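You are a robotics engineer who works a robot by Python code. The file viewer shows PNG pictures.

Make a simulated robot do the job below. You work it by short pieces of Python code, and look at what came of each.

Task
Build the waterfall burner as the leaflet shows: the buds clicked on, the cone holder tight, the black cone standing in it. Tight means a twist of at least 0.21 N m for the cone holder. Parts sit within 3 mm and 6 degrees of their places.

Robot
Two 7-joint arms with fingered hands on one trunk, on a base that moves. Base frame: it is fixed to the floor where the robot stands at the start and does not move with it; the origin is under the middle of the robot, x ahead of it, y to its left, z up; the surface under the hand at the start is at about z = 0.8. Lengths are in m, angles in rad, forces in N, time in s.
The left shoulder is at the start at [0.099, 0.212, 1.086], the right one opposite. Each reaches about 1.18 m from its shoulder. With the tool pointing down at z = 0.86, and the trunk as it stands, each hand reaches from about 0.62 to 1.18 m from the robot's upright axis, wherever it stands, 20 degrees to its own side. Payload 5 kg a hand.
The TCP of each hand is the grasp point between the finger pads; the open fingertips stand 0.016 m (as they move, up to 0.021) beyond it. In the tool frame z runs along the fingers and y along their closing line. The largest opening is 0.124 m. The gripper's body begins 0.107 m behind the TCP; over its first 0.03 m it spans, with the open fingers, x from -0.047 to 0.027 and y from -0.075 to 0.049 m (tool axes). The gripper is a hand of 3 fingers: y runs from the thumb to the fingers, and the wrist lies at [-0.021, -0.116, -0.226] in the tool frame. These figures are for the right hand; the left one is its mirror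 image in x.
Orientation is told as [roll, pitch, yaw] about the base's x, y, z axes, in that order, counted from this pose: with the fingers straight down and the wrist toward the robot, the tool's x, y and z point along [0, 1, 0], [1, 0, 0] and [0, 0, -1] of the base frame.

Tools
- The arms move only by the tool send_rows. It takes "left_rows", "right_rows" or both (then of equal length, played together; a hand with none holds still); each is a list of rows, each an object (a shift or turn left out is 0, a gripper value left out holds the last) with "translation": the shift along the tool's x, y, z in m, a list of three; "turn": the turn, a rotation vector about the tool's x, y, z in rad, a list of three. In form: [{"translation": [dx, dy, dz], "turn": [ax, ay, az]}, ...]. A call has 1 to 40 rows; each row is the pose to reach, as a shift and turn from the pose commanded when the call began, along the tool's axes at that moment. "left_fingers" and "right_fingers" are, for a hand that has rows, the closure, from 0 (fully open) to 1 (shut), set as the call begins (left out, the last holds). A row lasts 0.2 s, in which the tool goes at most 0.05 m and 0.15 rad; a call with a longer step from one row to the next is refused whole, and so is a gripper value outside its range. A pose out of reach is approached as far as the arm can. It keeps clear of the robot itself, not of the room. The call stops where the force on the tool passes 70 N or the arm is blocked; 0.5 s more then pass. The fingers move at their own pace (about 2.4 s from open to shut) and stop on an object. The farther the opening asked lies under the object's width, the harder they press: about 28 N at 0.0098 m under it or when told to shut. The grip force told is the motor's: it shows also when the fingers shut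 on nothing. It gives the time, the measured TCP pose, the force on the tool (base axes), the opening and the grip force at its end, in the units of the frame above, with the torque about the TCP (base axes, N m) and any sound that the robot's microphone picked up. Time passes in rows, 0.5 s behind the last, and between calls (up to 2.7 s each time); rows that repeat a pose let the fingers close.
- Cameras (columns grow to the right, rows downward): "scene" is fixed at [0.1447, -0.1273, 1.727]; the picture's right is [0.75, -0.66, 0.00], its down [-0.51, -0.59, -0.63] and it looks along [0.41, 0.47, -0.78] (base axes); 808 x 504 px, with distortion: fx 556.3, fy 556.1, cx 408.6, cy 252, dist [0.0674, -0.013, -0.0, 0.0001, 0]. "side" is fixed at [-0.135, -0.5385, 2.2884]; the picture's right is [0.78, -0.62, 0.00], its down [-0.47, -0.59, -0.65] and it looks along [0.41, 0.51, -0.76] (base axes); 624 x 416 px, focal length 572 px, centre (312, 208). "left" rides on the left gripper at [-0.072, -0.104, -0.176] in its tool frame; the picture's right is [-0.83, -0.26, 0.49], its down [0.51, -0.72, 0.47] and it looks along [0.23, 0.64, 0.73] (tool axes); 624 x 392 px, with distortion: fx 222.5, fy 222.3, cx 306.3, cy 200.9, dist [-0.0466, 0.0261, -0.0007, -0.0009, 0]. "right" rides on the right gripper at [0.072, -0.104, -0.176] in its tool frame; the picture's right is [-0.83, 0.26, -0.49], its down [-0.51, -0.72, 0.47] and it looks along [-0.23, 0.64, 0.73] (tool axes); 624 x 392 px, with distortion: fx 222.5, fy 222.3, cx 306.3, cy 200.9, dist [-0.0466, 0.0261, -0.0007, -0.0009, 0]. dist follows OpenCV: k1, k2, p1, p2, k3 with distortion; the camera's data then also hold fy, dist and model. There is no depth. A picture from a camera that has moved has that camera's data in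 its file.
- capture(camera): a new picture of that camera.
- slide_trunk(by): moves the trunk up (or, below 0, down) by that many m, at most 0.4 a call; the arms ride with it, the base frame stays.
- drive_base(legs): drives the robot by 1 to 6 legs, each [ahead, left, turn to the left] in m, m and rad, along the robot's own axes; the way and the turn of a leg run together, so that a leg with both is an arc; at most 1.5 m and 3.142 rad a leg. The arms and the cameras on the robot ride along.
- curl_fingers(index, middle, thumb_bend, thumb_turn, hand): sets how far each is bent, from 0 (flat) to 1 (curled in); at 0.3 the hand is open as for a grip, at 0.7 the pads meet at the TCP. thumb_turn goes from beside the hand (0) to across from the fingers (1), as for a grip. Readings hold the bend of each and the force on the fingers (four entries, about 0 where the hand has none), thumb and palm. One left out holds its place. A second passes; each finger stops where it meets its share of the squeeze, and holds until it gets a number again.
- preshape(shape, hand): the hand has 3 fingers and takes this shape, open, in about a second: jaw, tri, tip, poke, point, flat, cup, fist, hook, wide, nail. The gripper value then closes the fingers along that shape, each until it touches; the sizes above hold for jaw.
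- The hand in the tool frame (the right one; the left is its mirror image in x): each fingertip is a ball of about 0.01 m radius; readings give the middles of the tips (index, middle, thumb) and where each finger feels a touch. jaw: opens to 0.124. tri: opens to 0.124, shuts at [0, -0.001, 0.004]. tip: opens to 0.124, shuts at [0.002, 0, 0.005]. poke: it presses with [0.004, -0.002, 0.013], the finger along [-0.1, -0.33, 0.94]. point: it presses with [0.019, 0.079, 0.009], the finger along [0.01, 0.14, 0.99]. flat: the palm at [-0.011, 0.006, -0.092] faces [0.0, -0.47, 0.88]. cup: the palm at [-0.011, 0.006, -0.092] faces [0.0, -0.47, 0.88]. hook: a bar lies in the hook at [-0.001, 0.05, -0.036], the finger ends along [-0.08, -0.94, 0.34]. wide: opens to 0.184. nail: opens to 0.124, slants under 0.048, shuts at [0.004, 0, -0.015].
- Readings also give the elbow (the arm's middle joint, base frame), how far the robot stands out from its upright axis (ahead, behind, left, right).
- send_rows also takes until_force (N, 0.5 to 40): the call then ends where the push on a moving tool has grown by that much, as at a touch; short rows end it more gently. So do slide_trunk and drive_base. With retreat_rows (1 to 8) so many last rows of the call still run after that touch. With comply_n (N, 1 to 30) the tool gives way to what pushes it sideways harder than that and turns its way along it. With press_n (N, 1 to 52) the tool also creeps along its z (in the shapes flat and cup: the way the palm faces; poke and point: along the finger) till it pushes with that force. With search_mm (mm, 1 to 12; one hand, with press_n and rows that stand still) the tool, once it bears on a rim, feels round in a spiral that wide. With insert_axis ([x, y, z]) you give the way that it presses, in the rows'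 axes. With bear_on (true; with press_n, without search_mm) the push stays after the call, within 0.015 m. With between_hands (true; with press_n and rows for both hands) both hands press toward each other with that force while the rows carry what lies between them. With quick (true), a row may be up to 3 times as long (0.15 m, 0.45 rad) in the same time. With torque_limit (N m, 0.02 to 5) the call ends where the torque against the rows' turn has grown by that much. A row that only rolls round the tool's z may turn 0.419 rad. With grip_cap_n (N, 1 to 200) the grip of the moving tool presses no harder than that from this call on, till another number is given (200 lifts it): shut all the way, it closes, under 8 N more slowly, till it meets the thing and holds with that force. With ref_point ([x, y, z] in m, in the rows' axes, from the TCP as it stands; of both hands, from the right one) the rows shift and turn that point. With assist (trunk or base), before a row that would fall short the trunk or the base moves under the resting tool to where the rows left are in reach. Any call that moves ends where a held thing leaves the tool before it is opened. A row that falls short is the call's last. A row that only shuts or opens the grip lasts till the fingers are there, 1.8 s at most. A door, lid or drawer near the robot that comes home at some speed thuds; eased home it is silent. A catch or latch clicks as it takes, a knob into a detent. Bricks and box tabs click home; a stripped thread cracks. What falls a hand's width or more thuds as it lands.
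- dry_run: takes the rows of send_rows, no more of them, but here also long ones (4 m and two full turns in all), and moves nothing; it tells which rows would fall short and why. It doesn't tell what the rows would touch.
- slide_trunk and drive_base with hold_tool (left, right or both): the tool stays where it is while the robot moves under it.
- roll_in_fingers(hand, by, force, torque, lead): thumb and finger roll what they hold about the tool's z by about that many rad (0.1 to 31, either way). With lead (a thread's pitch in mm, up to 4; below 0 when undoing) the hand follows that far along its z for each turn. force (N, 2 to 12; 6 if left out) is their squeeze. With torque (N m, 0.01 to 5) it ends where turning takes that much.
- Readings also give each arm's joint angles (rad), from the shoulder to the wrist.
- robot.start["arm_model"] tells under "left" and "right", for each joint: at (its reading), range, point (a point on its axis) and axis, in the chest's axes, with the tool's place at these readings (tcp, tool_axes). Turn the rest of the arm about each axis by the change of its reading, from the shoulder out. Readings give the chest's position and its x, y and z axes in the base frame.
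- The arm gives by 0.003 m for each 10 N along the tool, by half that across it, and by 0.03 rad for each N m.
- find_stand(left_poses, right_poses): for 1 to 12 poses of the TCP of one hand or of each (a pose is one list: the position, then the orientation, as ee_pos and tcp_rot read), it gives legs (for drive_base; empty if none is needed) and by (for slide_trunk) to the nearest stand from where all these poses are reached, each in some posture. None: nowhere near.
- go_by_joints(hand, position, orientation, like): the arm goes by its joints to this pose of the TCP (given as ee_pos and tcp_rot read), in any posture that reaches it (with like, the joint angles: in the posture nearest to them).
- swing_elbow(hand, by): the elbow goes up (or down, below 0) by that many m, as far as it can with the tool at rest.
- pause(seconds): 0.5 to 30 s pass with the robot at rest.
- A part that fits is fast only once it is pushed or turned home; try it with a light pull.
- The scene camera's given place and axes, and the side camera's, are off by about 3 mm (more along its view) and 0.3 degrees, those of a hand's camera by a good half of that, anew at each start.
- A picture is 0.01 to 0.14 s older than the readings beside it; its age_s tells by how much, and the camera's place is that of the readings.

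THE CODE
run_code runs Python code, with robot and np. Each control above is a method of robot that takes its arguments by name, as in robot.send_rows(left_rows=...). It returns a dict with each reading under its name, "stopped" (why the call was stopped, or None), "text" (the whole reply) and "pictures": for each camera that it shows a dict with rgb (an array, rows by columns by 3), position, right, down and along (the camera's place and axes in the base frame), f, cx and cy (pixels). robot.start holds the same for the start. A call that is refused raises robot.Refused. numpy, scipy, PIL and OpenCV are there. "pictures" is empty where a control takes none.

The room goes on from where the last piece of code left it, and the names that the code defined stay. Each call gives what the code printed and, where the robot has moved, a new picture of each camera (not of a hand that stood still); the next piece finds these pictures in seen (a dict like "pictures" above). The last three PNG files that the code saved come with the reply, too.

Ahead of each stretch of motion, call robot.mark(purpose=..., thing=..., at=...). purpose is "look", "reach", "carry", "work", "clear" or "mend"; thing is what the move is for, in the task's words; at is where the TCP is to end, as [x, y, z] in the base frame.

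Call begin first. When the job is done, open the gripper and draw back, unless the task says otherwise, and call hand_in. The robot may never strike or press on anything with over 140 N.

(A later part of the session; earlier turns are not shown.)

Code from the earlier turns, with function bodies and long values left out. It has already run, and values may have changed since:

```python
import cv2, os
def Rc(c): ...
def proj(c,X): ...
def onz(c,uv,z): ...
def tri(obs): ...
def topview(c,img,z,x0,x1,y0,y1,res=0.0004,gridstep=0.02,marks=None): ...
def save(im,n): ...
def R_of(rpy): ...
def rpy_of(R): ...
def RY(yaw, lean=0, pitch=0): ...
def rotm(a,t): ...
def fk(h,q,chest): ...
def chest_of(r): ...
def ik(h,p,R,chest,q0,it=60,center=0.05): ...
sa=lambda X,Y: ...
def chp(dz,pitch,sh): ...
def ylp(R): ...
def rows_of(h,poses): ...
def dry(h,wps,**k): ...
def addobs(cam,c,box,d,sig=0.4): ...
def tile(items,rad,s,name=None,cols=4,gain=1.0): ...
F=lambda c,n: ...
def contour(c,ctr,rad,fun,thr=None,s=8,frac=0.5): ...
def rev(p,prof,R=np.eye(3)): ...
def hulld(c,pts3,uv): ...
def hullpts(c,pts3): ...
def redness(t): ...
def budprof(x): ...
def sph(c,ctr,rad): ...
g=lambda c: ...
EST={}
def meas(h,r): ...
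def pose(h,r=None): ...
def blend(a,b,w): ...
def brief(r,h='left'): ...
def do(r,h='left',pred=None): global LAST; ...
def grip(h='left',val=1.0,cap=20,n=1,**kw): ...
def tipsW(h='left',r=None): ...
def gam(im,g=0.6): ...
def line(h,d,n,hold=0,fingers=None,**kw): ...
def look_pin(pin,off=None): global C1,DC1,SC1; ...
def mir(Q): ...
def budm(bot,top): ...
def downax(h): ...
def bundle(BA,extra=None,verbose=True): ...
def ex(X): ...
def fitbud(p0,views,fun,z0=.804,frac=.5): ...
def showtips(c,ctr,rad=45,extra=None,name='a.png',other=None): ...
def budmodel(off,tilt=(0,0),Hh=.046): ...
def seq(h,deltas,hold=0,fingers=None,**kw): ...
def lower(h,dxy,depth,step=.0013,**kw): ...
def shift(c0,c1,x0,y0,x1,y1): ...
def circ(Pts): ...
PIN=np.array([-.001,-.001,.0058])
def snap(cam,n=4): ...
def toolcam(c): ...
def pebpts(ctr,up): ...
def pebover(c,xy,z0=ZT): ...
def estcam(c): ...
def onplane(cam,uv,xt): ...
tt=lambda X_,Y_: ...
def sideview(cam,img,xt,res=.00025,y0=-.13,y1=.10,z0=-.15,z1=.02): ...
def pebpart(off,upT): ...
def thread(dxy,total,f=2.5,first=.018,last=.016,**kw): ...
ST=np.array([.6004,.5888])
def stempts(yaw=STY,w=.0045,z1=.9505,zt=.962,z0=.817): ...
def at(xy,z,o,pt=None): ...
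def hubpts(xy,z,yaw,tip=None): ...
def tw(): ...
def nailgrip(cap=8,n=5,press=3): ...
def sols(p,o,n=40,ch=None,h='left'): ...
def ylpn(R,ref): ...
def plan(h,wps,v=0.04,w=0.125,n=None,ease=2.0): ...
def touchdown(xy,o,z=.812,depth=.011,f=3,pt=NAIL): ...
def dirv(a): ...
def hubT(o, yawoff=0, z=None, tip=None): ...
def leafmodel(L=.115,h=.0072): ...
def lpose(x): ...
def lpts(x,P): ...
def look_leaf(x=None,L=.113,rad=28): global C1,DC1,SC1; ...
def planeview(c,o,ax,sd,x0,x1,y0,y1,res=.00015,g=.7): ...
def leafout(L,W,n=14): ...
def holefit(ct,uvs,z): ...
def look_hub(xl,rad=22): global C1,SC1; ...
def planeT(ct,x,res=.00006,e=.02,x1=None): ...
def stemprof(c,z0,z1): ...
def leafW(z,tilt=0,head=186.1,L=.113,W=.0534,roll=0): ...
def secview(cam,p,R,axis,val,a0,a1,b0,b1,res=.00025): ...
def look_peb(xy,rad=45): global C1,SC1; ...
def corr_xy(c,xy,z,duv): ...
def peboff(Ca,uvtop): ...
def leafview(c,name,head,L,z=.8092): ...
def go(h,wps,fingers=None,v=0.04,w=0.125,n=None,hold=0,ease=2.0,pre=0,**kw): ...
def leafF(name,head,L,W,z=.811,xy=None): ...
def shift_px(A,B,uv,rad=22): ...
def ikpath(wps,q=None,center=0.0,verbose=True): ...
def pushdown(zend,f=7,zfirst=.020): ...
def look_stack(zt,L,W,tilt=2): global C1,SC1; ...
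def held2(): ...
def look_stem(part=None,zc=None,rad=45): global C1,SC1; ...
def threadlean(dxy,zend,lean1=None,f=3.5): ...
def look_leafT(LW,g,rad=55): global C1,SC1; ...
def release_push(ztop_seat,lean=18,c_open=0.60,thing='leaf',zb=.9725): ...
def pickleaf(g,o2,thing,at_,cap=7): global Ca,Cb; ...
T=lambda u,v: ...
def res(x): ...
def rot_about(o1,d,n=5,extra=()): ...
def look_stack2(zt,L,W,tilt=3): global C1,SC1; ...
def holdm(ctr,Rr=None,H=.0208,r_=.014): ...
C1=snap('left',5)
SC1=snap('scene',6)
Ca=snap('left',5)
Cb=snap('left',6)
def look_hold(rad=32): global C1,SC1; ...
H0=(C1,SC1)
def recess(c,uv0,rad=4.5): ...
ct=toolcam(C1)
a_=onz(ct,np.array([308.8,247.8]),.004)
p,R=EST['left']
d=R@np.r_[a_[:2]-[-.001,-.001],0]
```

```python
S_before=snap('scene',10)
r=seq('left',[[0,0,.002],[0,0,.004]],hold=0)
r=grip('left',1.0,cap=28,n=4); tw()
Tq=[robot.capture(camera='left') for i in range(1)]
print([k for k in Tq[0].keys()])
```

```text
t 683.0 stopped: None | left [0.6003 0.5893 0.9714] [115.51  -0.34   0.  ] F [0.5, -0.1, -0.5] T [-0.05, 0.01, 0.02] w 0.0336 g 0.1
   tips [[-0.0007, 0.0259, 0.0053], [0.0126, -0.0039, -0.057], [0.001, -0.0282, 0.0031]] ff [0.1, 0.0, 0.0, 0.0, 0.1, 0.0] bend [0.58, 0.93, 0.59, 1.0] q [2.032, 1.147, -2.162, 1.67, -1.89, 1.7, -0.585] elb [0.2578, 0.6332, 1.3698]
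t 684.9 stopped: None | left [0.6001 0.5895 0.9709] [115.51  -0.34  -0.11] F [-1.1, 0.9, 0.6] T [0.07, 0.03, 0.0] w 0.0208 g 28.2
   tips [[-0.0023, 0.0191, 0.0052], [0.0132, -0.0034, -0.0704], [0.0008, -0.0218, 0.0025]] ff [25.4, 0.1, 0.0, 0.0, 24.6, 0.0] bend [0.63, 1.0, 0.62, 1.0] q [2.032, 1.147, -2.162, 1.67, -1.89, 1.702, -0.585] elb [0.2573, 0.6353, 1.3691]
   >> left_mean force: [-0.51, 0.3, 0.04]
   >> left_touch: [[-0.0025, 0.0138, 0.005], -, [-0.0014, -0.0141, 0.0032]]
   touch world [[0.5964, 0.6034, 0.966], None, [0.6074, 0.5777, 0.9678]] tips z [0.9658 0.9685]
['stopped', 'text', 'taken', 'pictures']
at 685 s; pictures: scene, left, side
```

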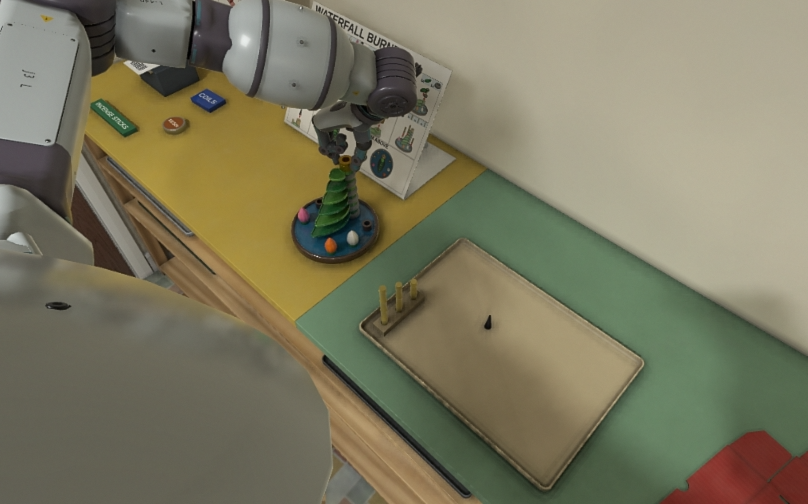

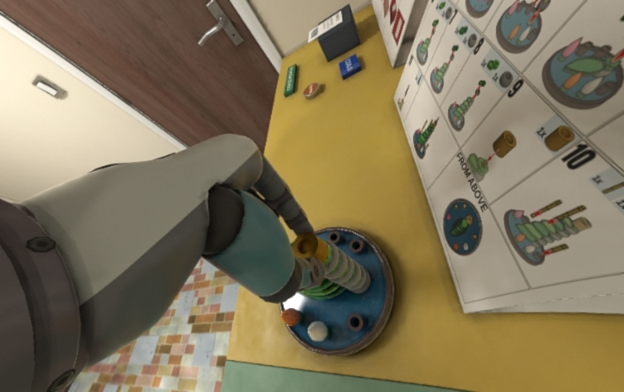

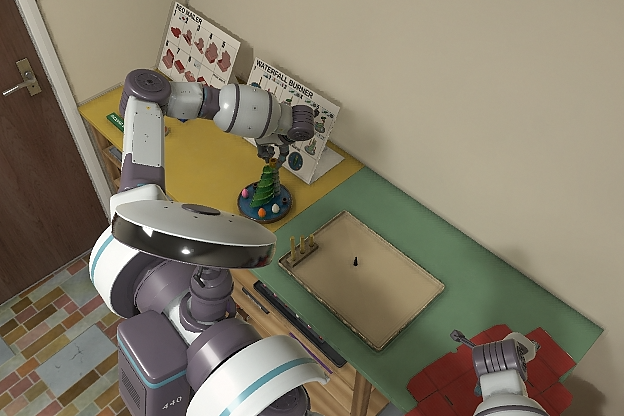

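```python
def twist(total,step=.02,lim=.27,**kw):
    p,R=EST['left']; n=int(round(total/step)); rows=[{'translation':[0,0,.00125*step*k/6.283],'turn':[0,0,step*k]} for k in range(1,n+1)]
    return do(robot.send_rows(left_rows=rows,torque_limit=lim,ref_point=[-.0012,-.001,0],**kw))
r=twist(.7); tw()
S_after=snap('scene',10); C1=snap('left',5)
ctr=(335,215)
save(np.hstack([tile([(S_before,ctr)],62,5),tile([(S_after,ctr)],62,5)]),'a.png')
```

```text
t 690.0 stopped: stopped in row 16 (left hand): the torque grew by the amount asked; the commanded pose is now the measured one | left [0.5993 0.5896 0.9702] [99.35 -0.4   0.11] F [-0.4, 0.8, 0.0] T [0.01, 0.0, 0.28] w 0.0202 g 27.7
   tips [[-0.0023, 0.0191, 0.0052], [0.0124, -0.002, -0.0718], [-0.0036, -0.0216, 0.0035]] ff [27.1, 0.0, 0.0, 0.1, 26.7, 0.0] bend [0.63, 1.0, 0.62, 1.0] q [2.053, 1.206, -2.176, 1.763, -2.042, 1.618, -0.791] elb [0.2298, 0.6521, 1.3694]
   >> left_touch: [[-0.0035, 0.0137, 0.0035], -, [-0.0021, -0.0142, 0.0022]]
   >> stopped in row 16 (left hand): the torque grew by the amount asked; the commanded pose is now the measured one
   touch world [[0.6005, 0.6037, 0.9666], None, [0.6037, 0.5759, 0.968]] tips z [0.9649 0.9667]
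at 690 s; pictures: scene, left, side, a.png
```

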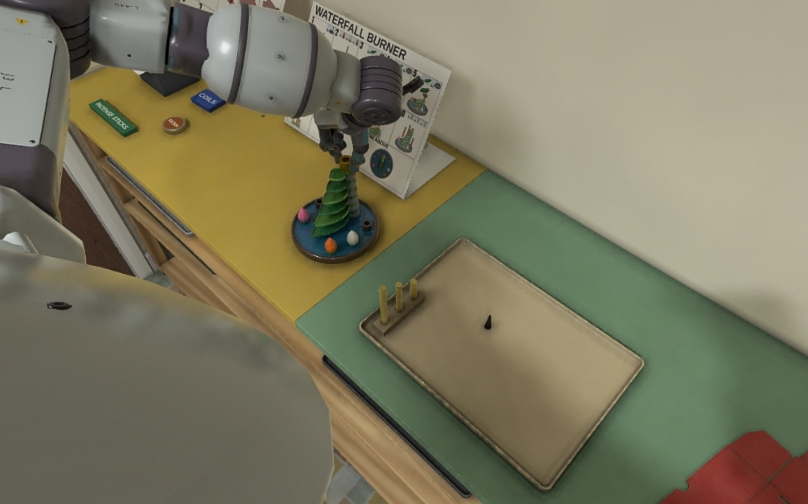

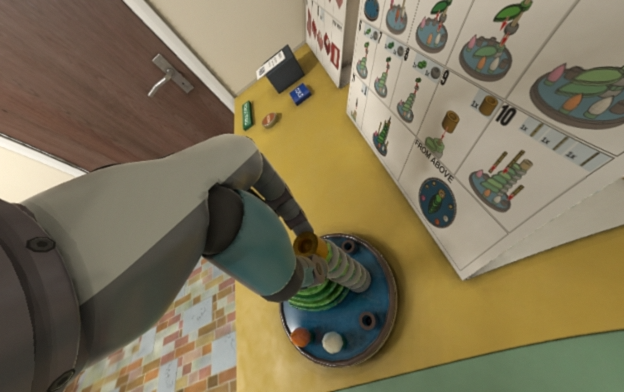

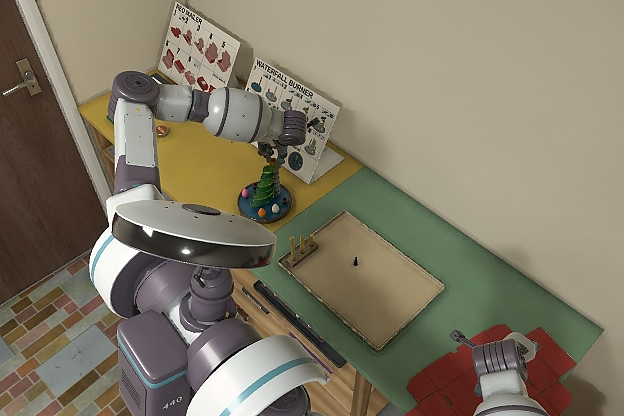

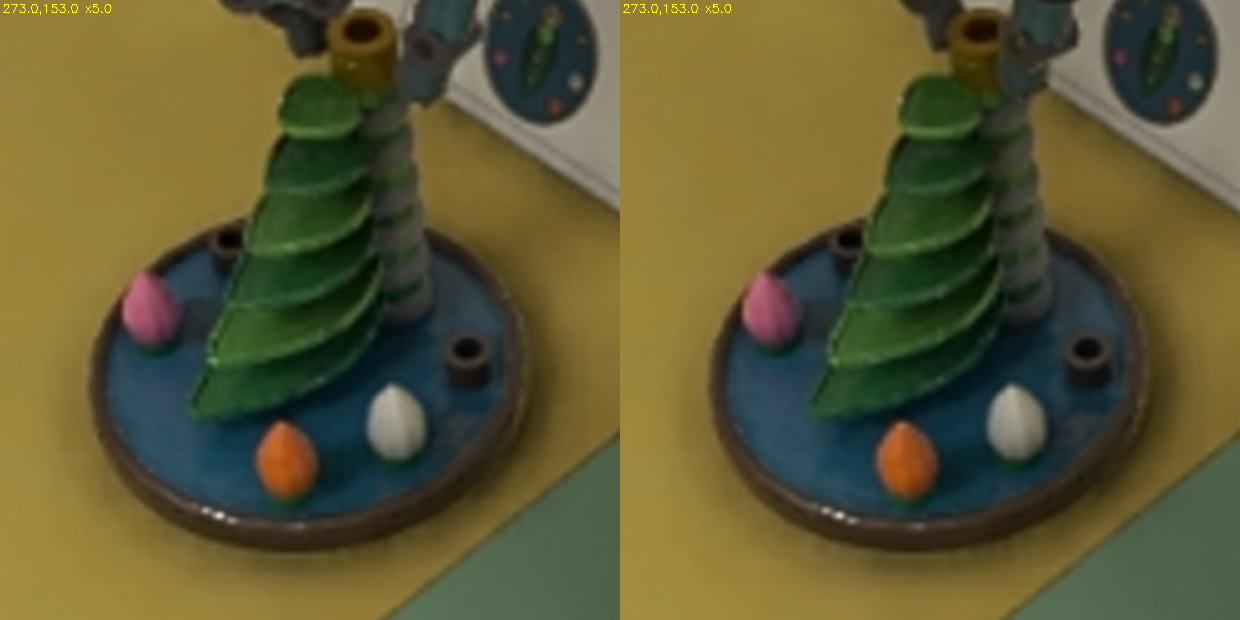

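```python
r=twist(.075,step=.015,lim=.07); tw()
S_after=snap('scene',10); C1=snap('left',5)
save(np.hstack([tile([(S_before,ctr)],62,5),tile([(S_after,ctr)],62,5)]),'a.png')
```

```text
t 691.7 stopped: None | left [0.6003 0.5894 0.9695] [95.05 -0.46  0.29] F [6.2, -1.8, -0.3] T [-0.08, -0.03, 0.23] w 0.0202 g 27.8
   tips [[-0.0023, 0.0191, 0.0052], [0.0124, -0.002, -0.0718], [0.0, -0.0216, 0.0037]] ff [24.8, 0.1, 0.0, 0.0, 28.2, 0.0] bend [0.63, 1.0, 0.62, 1.0] q [2.058, 1.223, -2.178, 1.784, -2.077, 1.585, -0.846] elb [0.2216, 0.6502, 1.3669]
   >> left_touch: [[-0.0009, 0.0118, 0.0045], -, [0.0015, -0.0139, 0.003]]
   touch world [[0.6001, 0.6012, 0.9649], None, [0.6, 0.5754, 0.9666]] tips z [0.9642 0.9659]
at 692 s; pictures: scene, left, side, a.png
```

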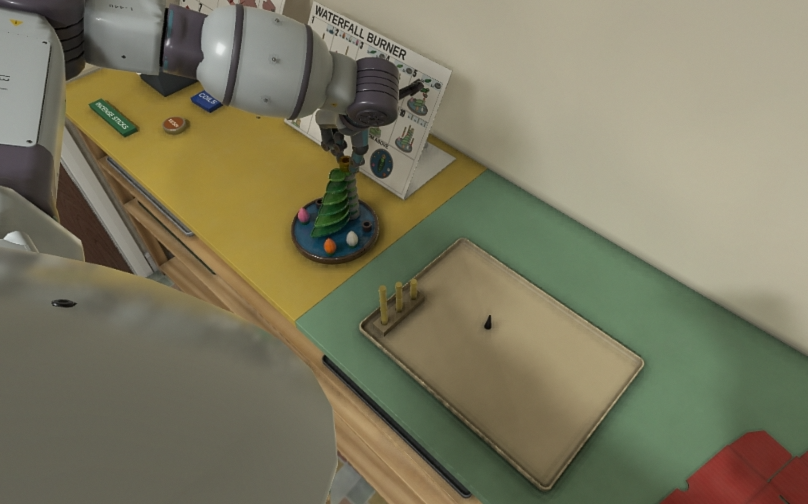

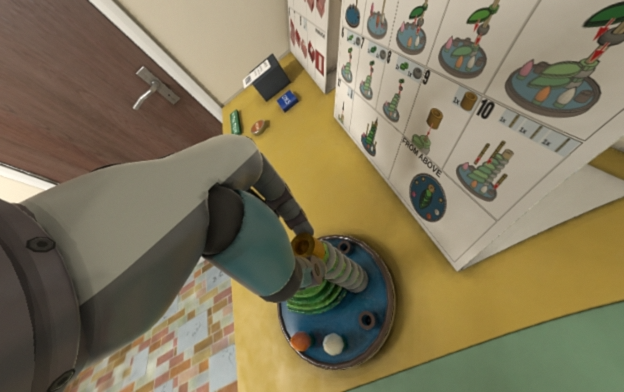

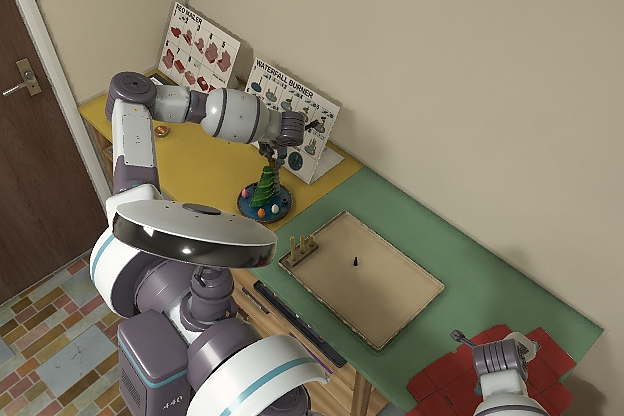

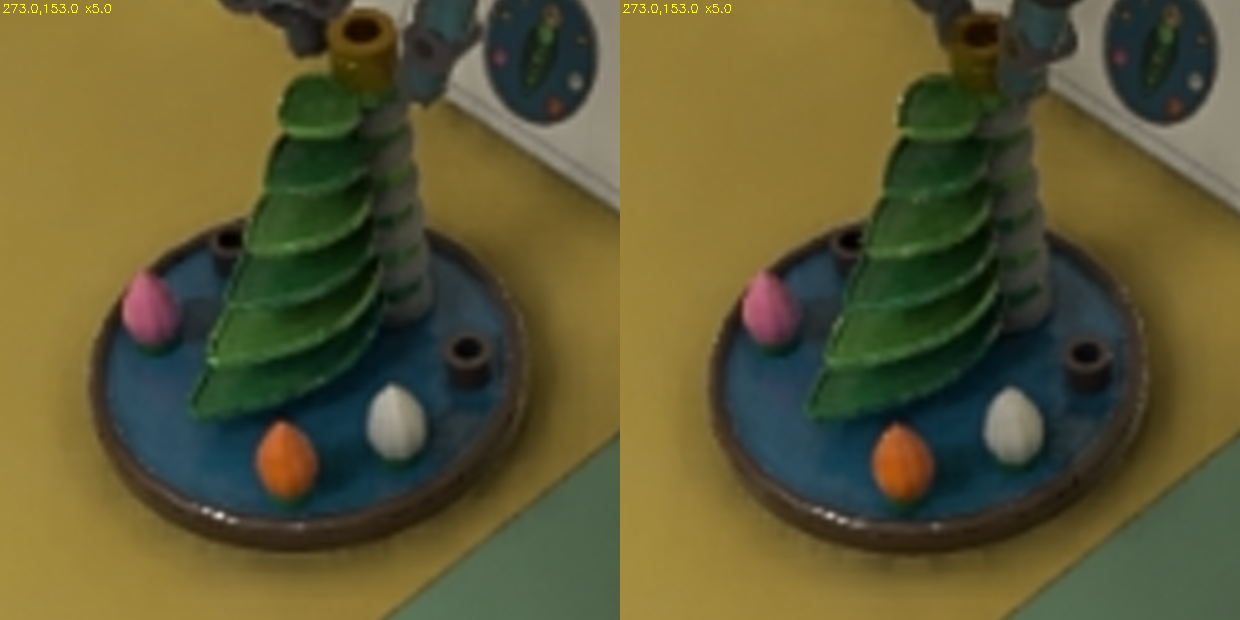

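```python
p,R=EST['left']; o=ylpn(R,95)
robot.mark(purpose='clear',thing='cone holder',at=[.601,.586,1.012])
r=go('left',[(p+[0,0,.02],[95,0,0]),(np.array([.601,.586,1.012]),[98,0,0])],fingers=0.64,v=.014,ease=1.5,pre=3)
S_after=snap('scene',12); C1=snap('left',5); D_after=snap('side',8)
save(np.hstack([tile([(S_before,ctr)],62,5),tile([(S_after,ctr)],62,5)]),'a.png')
cs=F(S_after,'scene'); cl=estcam(C1)
socks={'sockR':(0.6006,0.5344),'sockM':(0.6011,0.6384),'sockL':(0.5616,0.6542)}
def ring(xy,z=.830): return np.vstack([rev(np.r_[xy,z],[(.010,0)])[::3],rev(np.r_[xy,z],[(.006,0)])[::4]])
save(gam(tile([(c,np.r_[socks[k],.83],ring(socks[k]),14 if c is cl else 10) for c in (cl,cs) for k in socks],14,14,None,cols=3),.6),'b.png')
```

```text
t 695.0 stopped: None | left [0.5988 0.5862 1.015 ] [97.52  0.06 -0.06] F [-0.3, -0.1, -0.5] T [0.01, -0.03, -0.02] w 0.045 g 0.0
   tips [[-0.0012, 0.0313, 0.0052], [0.0126, -0.0038, -0.0571], [-0.001, -0.0336, 0.0029]] ff [0.0, 0.1, 0.0, 0.0, 0.0, 0.0] bend [0.55, 0.93, 0.55, 1.0] q [2.103, 1.239, -2.138, 1.808, -2.051, 1.679, -0.845] elb [0.2141, 0.6532, 1.3769]
at 695 s; pictures: scene, left, side, a.png, b.png
```

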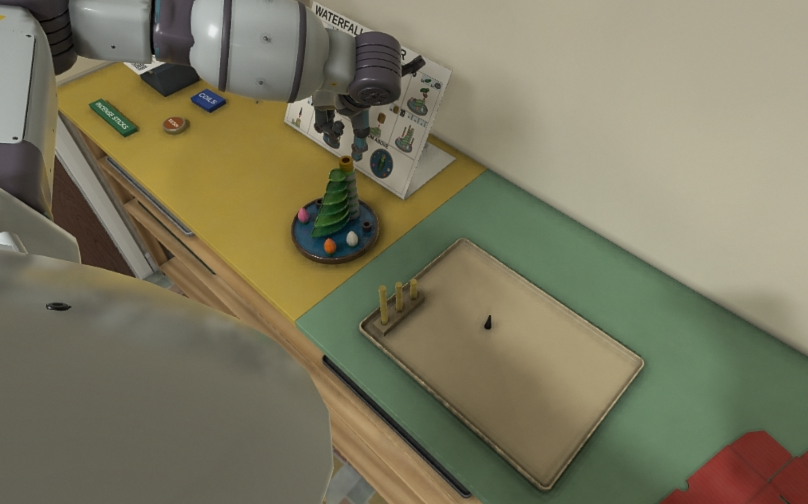

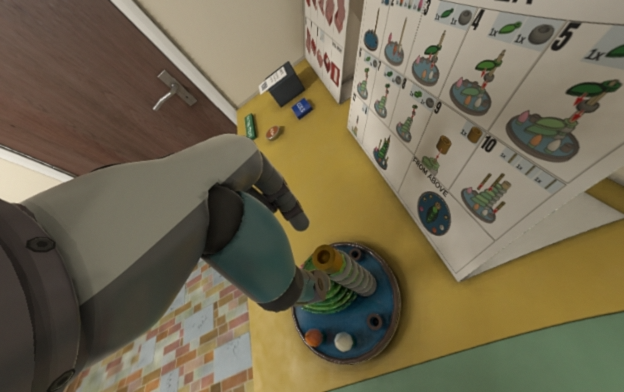

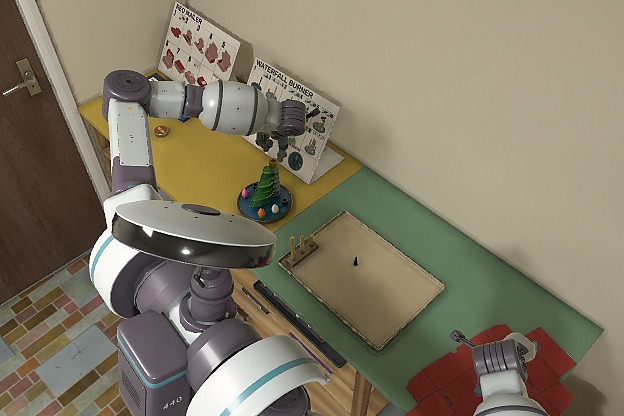

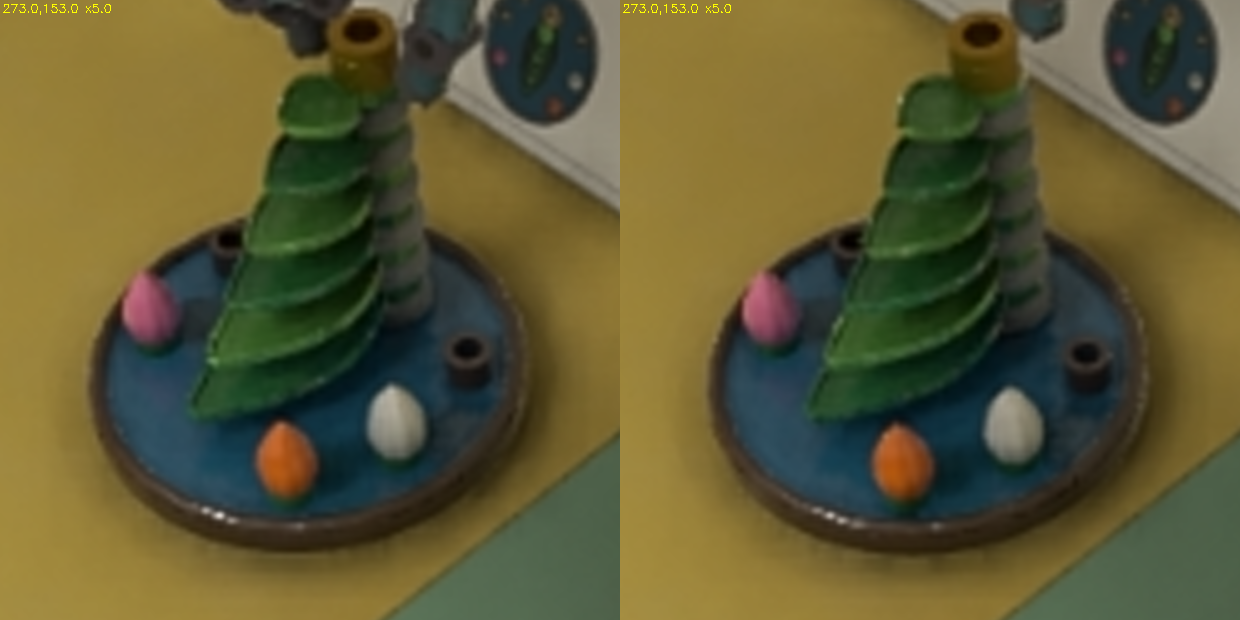

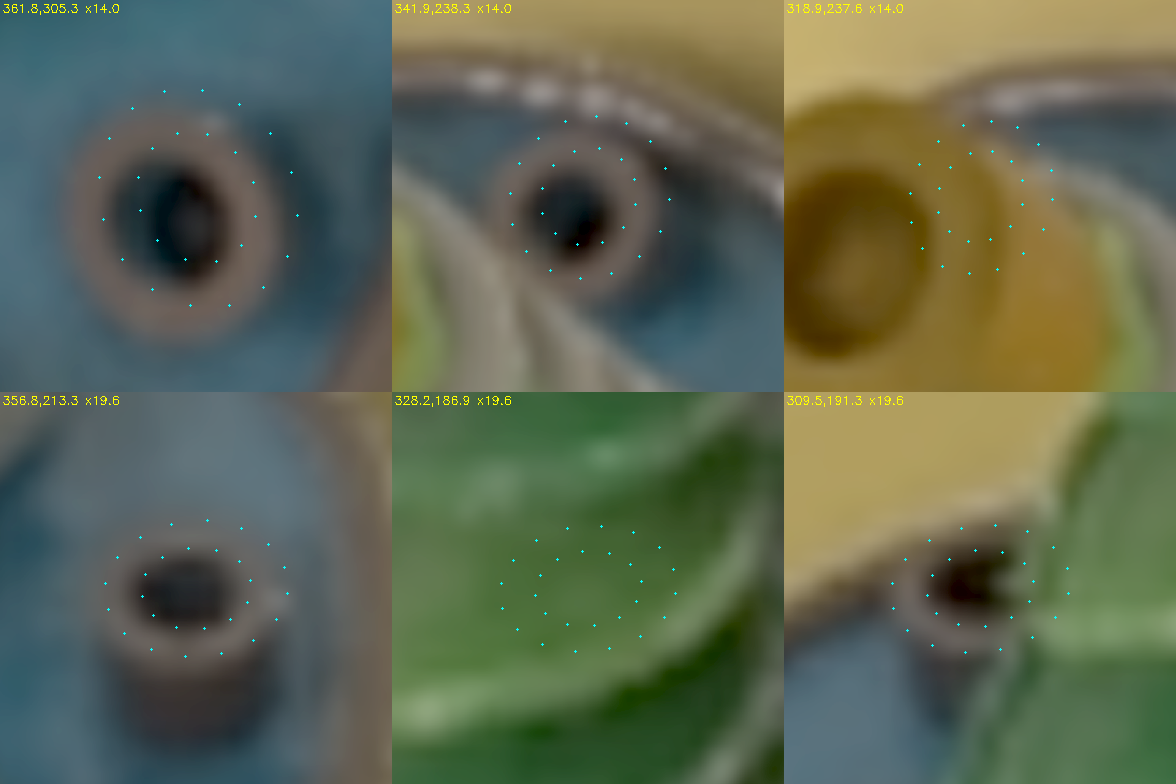

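```python
print('sockR',tri([(cs,(366.09,223.55)),(cl,(374.0,321.3))]), onz(cs,np.array([366.09,223.55]),.830), onz(cl,np.array([374.0,321.3]),.830))
print('sockM',onz(cl,np.array([354.76,253.8]),.830)); print('sockL',onz(cs,np.array([319.1,201.35]),.830))
cb=F(S_before,'scene')
# dish motion from bud and socket shifts
for nm,P in (('orange',(.503,.532,.85)),('white',(.550,.5186,.85)),('pink',(.510,.639,.85)),('sockR',(.6006,.5344,.83)),('holder',(.6004,.5888,.97))):
    uv=proj(cs,np.array(P)); 
    A=S_before['rgb'].astype(np.float32).mean(2); B=S_after['rgb'].astype(np.float32).mean(2)
    x0,y0=int(uv[0])-7,int(uv[1])-7
    wm=np.eye(2,3,dtype=np.float32); wm[0,2]=x0; wm[1,2]=y0
    try:
        _,wm=cv2.findTransformECC(A[y0:y0+15,x0:x0+15].copy(),B,wm,cv2.MOTION_TRANSLATION,(3,100,1e-6),None,1)
        d=np.array([wm[0,2]-x0,wm[1,2]-y0]); print(nm,d.round(2),((onz(cs,uv+d,P[2])-P)*1000).round(1))
    except Exception as e: print(nm,'fail')
for name,xy,z,os_ in (('rackL',(.4768,.3244),.92,([180,-10,0],[180,0,0],[150,-10,0])),('sockM',(.601,.638),.93,([180,-10,0],[180,0,0],[165,-8,0])),('sockL',(.5616,.654),.905,([45,0,0],[225,-10,0],[225,0,0])),('sockR',(.6,.534),.875,([180,12,0],))):
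    for o in os_:
        ikpath([(name+str(o),at(xy,z+.06,o,PIN),o),(name+' low',at(xy,z,o,PIN),o)])
```

```text
sockR (array([0.5978, 0.5324, 0.8329]), [array([0.16, 0.05]), array([-0.23, -0.17])]) [0.5991 0.5349 0.83  ] [0.5973 0.5325 0.83  ]
sockM [0.5986 0.6366 0.83  ]
sockL [0.5608 0.6547 0.83  ]
orange [-0.84  0.5 ] [-2.1  0.   0. ]
white [-0.49  0.71] [-1.9 -0.9  0. ]
pink [0.06 0.18] [-0.2 -0.5  0. ]
sockR [-0.24  0.87] [-1.9 -1.6  0. ]
holder [-1.02  0.31] [-2.1  0.6  0. ]
rackL[180, -10, 0] err 0.0000 margin 0.12 [ 1.91  1.1  -1.96  1.91 -1.08  1.63  0.68] elbow [0.28 0.62 1.35]
rackL low err 0.0000 margin 0.39 [ 1.83  1.07 -1.99  1.87 -1.14  1.54  0.64] elbow [0.29 0.61 1.33]
rackL[180, 0, 0] err 0.0000 margin 0.12 [ 1.91  1.04 -1.96  1.93 -1.16  1.68  0.84] elbow [0.3  0.61 1.35]
rackL low err 0.0000 margin 0.34 [ 1.83  1.01 -2.    1.89 -1.22  1.6   0.81] elbow [0.31 0.6  1.33]
rackL[150, -10, 0] err 0.0000 margin 0.12 [ 1.93  1.02 -1.99  1.96 -1.26  1.78  0.34] elbow [0.31 0.6  1.36]
rackL low err 0.0000 margin 0.23 [ 1.85  0.98 -2.02  1.91 -1.32  1.7   0.32] elbow [0.32 0.59 1.33]
sockM[180, -10, 0] err 0.0000 margin 0.09 [ 1.89  1.06 -1.99  1.09 -1.23  1.92 -0.07] elbow [0.29 0.61 1.35]
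sockM low err 0.0000 margin 0.10 [ 1.8   1.03 -2.    1.03 -1.22  1.83 -0.11] elbow [0.31 0.6  1.32]
sockM[180, 0, 0] err 0.0000 margin 0.11 [ 1.91  1.07 -2.01  1.18 -1.34  1.9   0.08] elbow [0.29 0.61 1.35]
sockM low err 0.0000 margin 0.12 [ 1.83  1.03 -2.02  1.13 -1.33  1.81  0.06] elbow [0.31 0.6  1.33]
sockM[165, -8, 0] err 0.0000 margin 0.10 [ 1.93  1.07 -2.03  1.18 -1.38  1.91 -0.23] elbow [0.29 0.61 1.35]
sockM low err 0.0000 margin 0.11 [ 1.84  1.03 -2.04  1.13 -1.37  1.82 -0.25] elbow [0.31 0.6  1.33]
sockL[45, 0, 0] err 0.0000 margin 0.37 [ 2.14  1.6  -2.2   1.9  -2.35  1.06 -1.76] elbow [0.05 0.69 1.33]
sockL low err 0.0000 margin 0.29 [ 2.06  1.54 -2.27  1.85 -2.43  0.95 -1.63] elbow [0.08 0.69 1.33]
sockL[225, -10, 0] err 0.0000 margin 0.12 [ 1.84  1.24 -1.95  1.12 -0.91  1.7   0.53] elbow [0.22 0.65 1.33]
sockL low err 0.0000 margin 0.32 [ 1.74  1.19 -1.96  1.06 -0.88  1.62  0.46] elbow [0.24 0.64 1.31]
sockL[225, 0, 0] err 0.0000 margin 0.13 [ 1.84  1.18 -1.96  1.11 -1.    1.75  0.65] elbow [0.25 0.64 1.33]
sockL low err 0.0000 margin 0.26 [ 1.75  1.14 -1.98  1.04 -0.97  1.68  0.59] elbow [0.26 0.63 1.31]
sockR[180, 12, 0] err 0.0000 margin 0.18 [ 1.84  0.98 -2.01  1.39 -1.4   1.82  0.46] elbow [0.33 0.59 1.33]
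sockR low err 0.0000 margin 0.19 [ 1.75  0.93 -2.02  1.33 -1.41  1.74  0.44] elbow [0.34 0.58 1.31]
at 695 s; pictures: none, as the robot has not moved
```

```python
ST0=ST.copy(); ST=np.array([.5994,.5872])
socks={'sockR':np.array([0.5987,0.5328]),'sockM':np.array([0.6005,0.6367]),'sockL':np.array([0.5615,0.6535])}
PH=np.array([-.001,-.0008,.0055])
xyR=np.array([.4768,.3244]); oR=[178,-7,0]
robot.mark(purpose='reach',thing='long reed',at=at(xyR,.919,oR,PH).round(4).tolist())
w=[(np.array([.56,.50,1.012]),[125,-2,0]),(np.array([.487,.35,.985]),[172,-6,0]),(at(xyR,.944,oR,PH),oR)]
r=go('left',w,fingers=.80,v=.035,w=.125,ease=2.5,hold=1)
def reedm(top,L,r_=.0063,Rr=np.eye(3)):
    top=np.array(top,float)
    return np.vstack([rev(top,[(r_,0)],Rr)[::4],rev(top,[(r_,-L)],Rr)[::4],[top+Rr@[0,0,-L*k] for k in np.linspace(0,1,8)]])
def look_reedtop(top,L):
    global C1,SC1
    C1=snap('left',5); SC1=snap('scene',8); cl=estcam(C1); cs=F(SC1,'scene'); p,R=EST['left']
    M=np.vstack([reedm(top,L),p+R@PH]); ctr=np.array(top)-[0,0,.012]
    save(gam(tile([(cl,ctr,M,36),(cs,ctr,M,30)],36,9,None,cols=2),.7),'a.png')
look_reedtop(np.r_[xyR,.928],.1094)
```

```text
t 698.6 stopped: None | left [0.4773 0.3247 0.9473] [178.22  -6.82  -0.29] F [-0.2, -0.3, -0.1] T [-0.01, 0.01, 0.04] w 0.0264 g 0.0
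   tips [[-0.0021, 0.0218, 0.0053], [0.0126, -0.0038, -0.0571], [-0.0004, -0.023, 0.0037]] ff [0.1, 0.0, 0.1, 0.1, 0.0, 0.1] bend [0.61, 0.93, 0.62, 1.0] q [1.864, 1.054, -1.995, 1.888, -1.148, 1.599, 0.684] elb [0.2967, 0.6098, 1.3381]
at 699 s; pictures: scene, left, side, a.png
```

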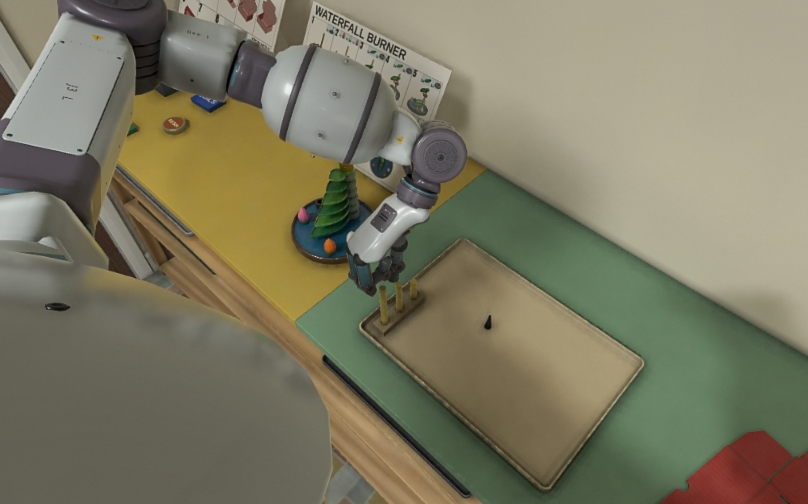

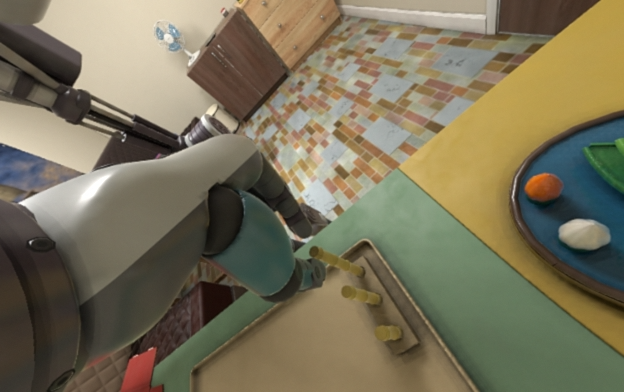

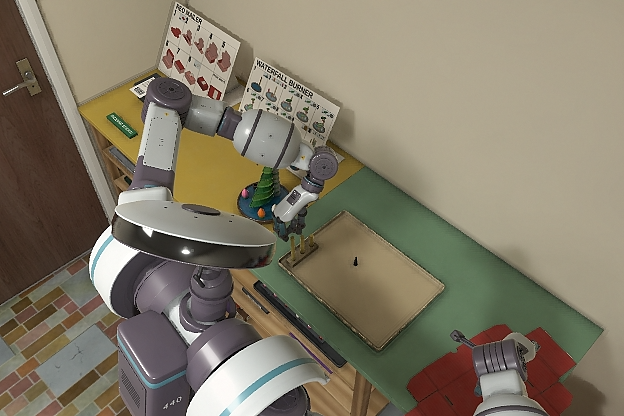

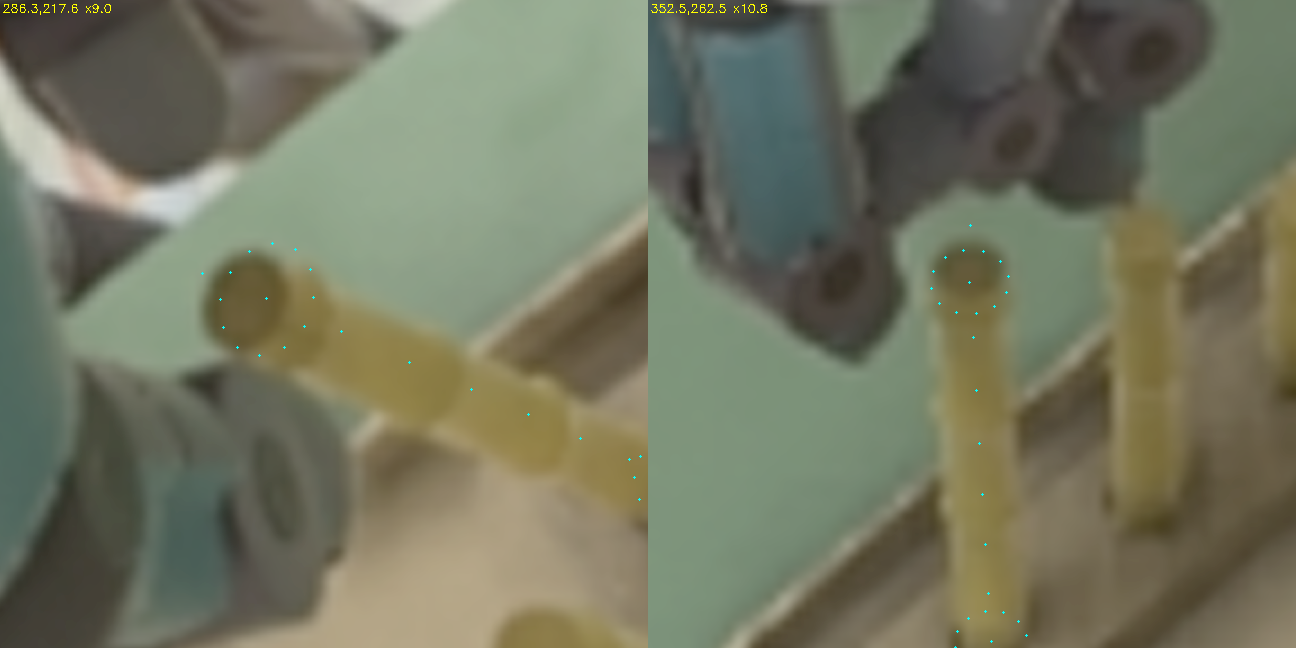

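```python
cl=estcam(C1); cs=F(SC1,'scene')
T_,e=tri([(cl,(313.5,251.0)),(cs,(382.1,287.7))]); print(T_,e)
xy2=onz(cl,np.array([313.5,251.0]),T_[2])[:2]; print(xy2)
def pickreed(xy2,zg,o,thing,at_,lift=.03):
    global Ca,Cb,SCb
    p,R=EST['left']; z0=(p+R@PH)[2]
    r=go('left',[(at(xy2,z0-.008,o,PH),o),(at(xy2,zg,o,PH),o)],v=.005,ease=1.5,hold=1,until_force=3); tw()
    if r['stopped']: return
    r=grip('left',1.0,cap=10,n=4); tw()
    Ca=snap('left',5)
    if held2():
        robot.mark(purpose='carry',thing=thing,at=at_)
        r=seq('left',[[0,0,d_] for d_ in np.array([.04,.12,.25,.42,.6,.78,.92,1])*lift],hold=1,until_force=5); tw()
    Cb=snap('left',6); SCb=snap('scene',10)
pickreed(xy2,T_[2]-.017,oR,'long reed',[.6005,.6367,.93],lift=.04)
p,R=EST['left']; top=p+R@PH+[0,0,.017]; M=reedm(top,.122); ctr=top-[0,0,.07]
save(gam(tile([(estcam(Cb),ctr,M,45),(F(SCb,'scene'),ctr,M,36)],45,8,None,cols=2),.7),'a.png')
```

```text
[0.4769 0.3238 0.9311] [array([ 0.16, -0.62]), array([0.36, 0.03])]
[0.4774 0.3234]
t 700.6 stopped: None | left [0.4766 0.3224 0.9201] [177.67  -7.1    0.06] F [-0.2, 0.0, -0.4] T [0.0, 0.0, 0.01] w 0.0264 g 0.0
   tips [[-0.0021, 0.0218, 0.0053], [0.0126, -0.0038, -0.0571], [-0.0004, -0.023, 0.0037]] ff [0.0, 0.0, 0.0, 0.0, 0.1, 0.0] bend [0.61, 0.93, 0.62, 1.0] q [1.82, 1.038, -1.998, 1.873, -1.18, 1.56, 0.665] elb [0.3061, 0.6072, 1.3265]
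   touch world [] tips z [0.9144 0.9162]
t 702.5 stopped: None | left [0.4765 0.3224 0.9201] [177.67  -7.1    0.06] F [0.0, 0.4, 0.0] T [-0.02, 0.01, 0.0] w 0.0086 g 10.0
   tips [[-0.0024, 0.0128, 0.0047], [0.0128, -0.0049, -0.0665], [0.0, -0.014, 0.0031]] ff [8.1, 0.2, 0.0, 0.0, 8.0, 0.1] bend [0.67, 0.98, 0.68, 1.0] q [1.82, 1.04, -1.998, 1.873, -1.18, 1.56, 0.665] elb [0.3061, 0.6072, 1.3265]
   >> left_mean force: [-0.11, -0.12, 0.07]
   >> left_touch: [[-0.0029, 0.0062, 0.0052], -, [-0.0012, -0.0058, 0.0028]]
   touch world [[0.4705, 0.3251, 0.9145], None, [0.4824, 0.3232, 0.9171]] tips z [0.915  0.9169]
t 704.7 stopped: None | left [0.4766 0.3228 0.9594] [177.65  -7.1    0.17] F [-0.6, -0.7, 0.1] T [-0.03, 0.01, 0.0] w 0.0085 g 9.9
   tips [[-0.0024, 0.0128, 0.0047], [0.0121, -0.004, -0.0714], [0.0, -0.014, 0.0031]] ff [8.2, 0.0, 0.1, 0.0, 8.0, 0.1] bend [0.67, 1.0, 0.68, 1.0] q [1.883, 1.063, -1.99, 1.906, -1.141, 1.611, 0.686] elb [0.2966, 0.6153, 1.3447]
   >> left_touch: [[-0.0014, 0.0066, 0.0051], -, [-0.0017, -0.0054, 0.0033]]
   touch world [[0.47, 0.3237, 0.9545], None, [0.482, 0.3238, 0.9562]] tips z [0.9547 0.9566]
at 705 s; pictures: scene, left, side, a.png
```

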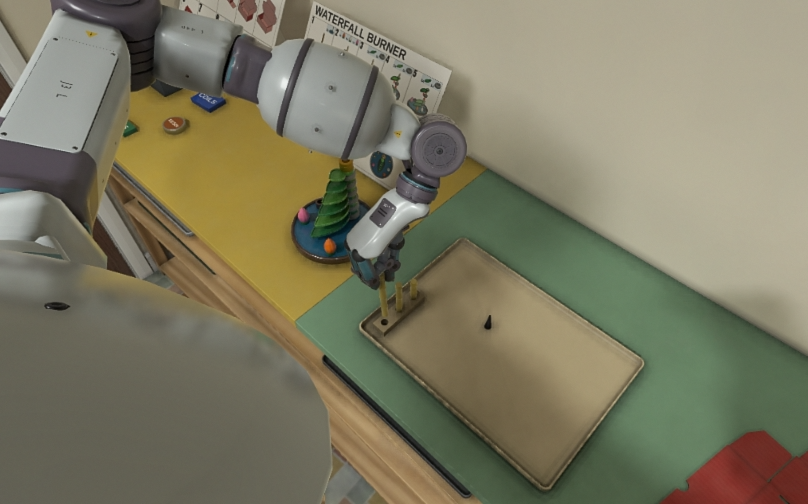

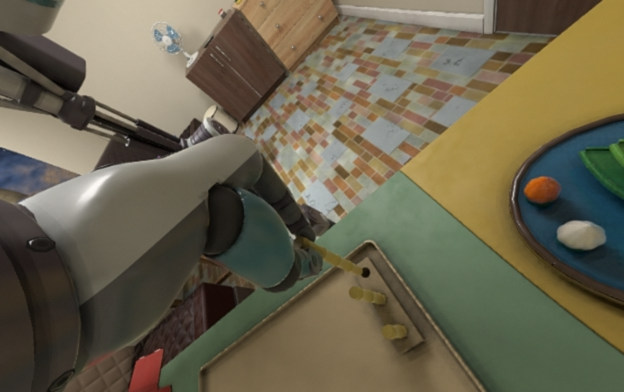

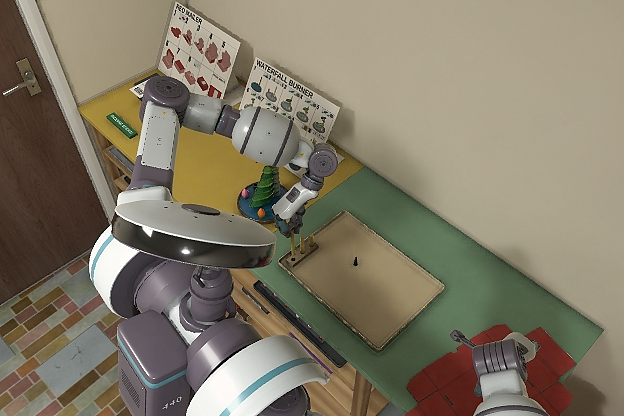

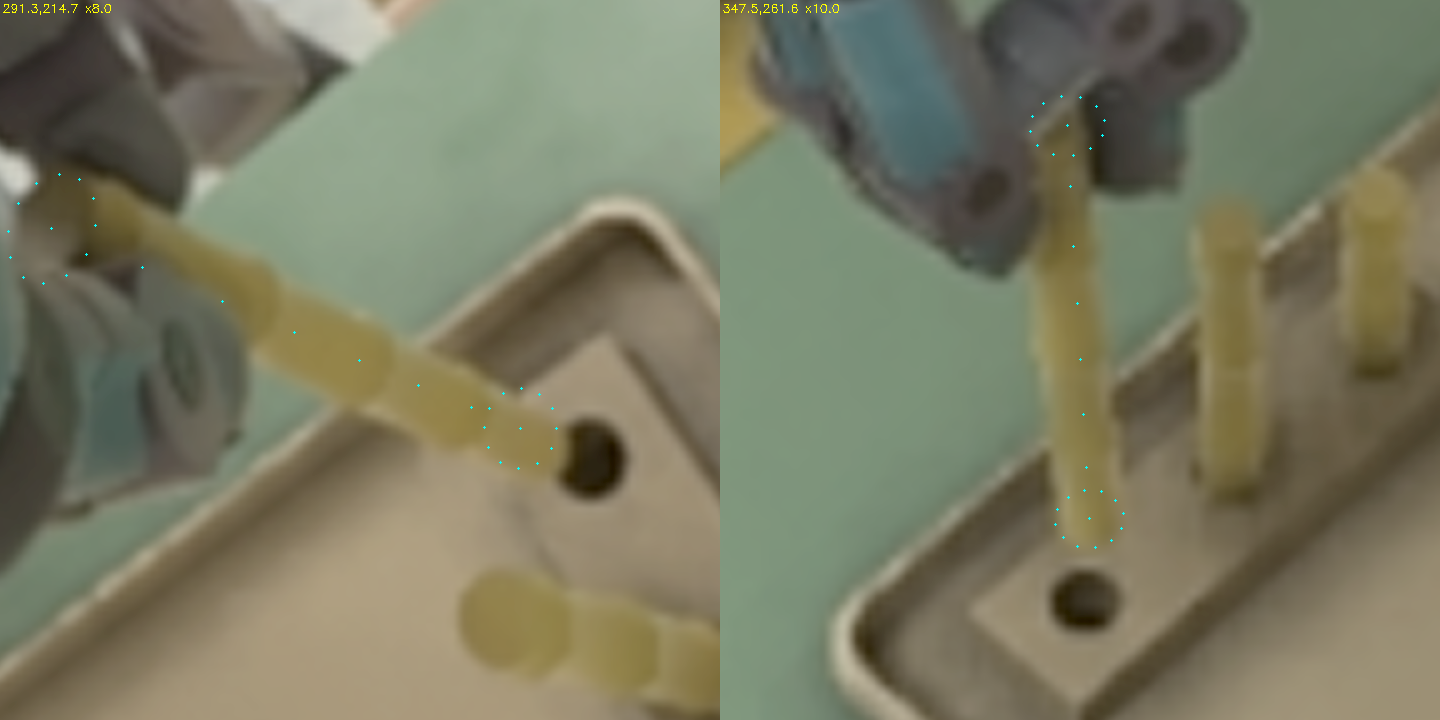

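```python
cl=estcam(Cb); cs=F(SCb,'scene')
uv1=np.array([534,444])/8+[291.3,214.7]; uv2=np.array([368,521])/10+[347.5,261.6]
B_,e=tri([(cl,uv1),(cs,uv2)]); print(B_,e)
hole,e=tri([(cl,np.array([591,458])/8+[291.3,214.7]),(cs,np.array([1084-720,601])/10+[347.5,261.6])]); print('rack hole',hole,e)
p,R=EST['left']; print('grip',p+R@PH)
M=np.vstack([rev(B_,[(.0055,0)])[::3],B_,rev(hole,[(.006,0)])[::3]])
save(gam(tile([(cl,B_,None,14),(cl,B_,M,14),(cs,B_,None,14),(cs,B_,M,14)],14,14,None,cols=4),.8),'a.png')
```

```text
[0.4789 0.3236 0.8458] [array([ 0.16, -0.8 ]), array([0.56, 0.03])]
rack hole [0.4767 0.3236 0.8203] [array([ 0.13, -0.66]), array([0.48, 0.03])]
grip [0.4774 0.323  0.9541]
at 705 s; pictures: a.png
```

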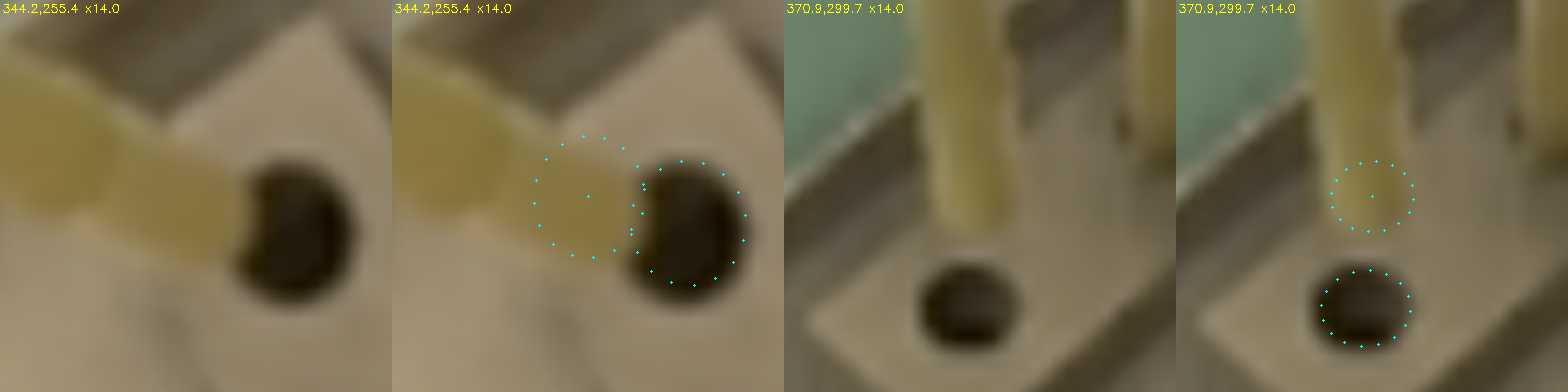

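```python
p,R=EST['left']; off=R.T@(onz(cl,uv1,.8441)-p); print(off)
uvB=uv1.copy()
sk=socks['sockM']; oS=[176,-7,0]
w=[(np.array([.476,.345,.995]),[177,-7,0]),(np.array([.472,.55,1.005]),[176,-7,0]),(np.array([.515,.645,1.003]),[176,-7,0]),(at(sk+[-.012,.004],.872,oS,off),oS),(at(sk,.8385,oS,off),oS)]
ps=plan('left',w,v=.026,w=.1,ease=3)
B=np.array([q+Rq@off for q,Rq in ps]); print(B.round(3)[::2])
dry('left',w,v=.026,w=.1,ease=3)
```

```text
[-0.0141 -0.0022  0.1147]
[[0.479 0.324 0.848]
 [0.478 0.341 0.878]
 [0.477 0.393 0.885]
 [0.476 0.445 0.888]
 [0.475 0.496 0.889]
 [0.474 0.548 0.889]
 [0.484 0.599 0.889]
 [0.511 0.643 0.888]
 [0.562 0.643 0.881]
 [0.597 0.639 0.855]
 [0.6   0.637 0.838]]
21 rows: every row is in reach
left fingertips at the last pose, as now bent (base frame): [[0.585, 0.641, 0.949], [0.601, 0.634, 1.026], [0.611, 0.637, 0.952]]
at 705 s; pictures: scene, side
```

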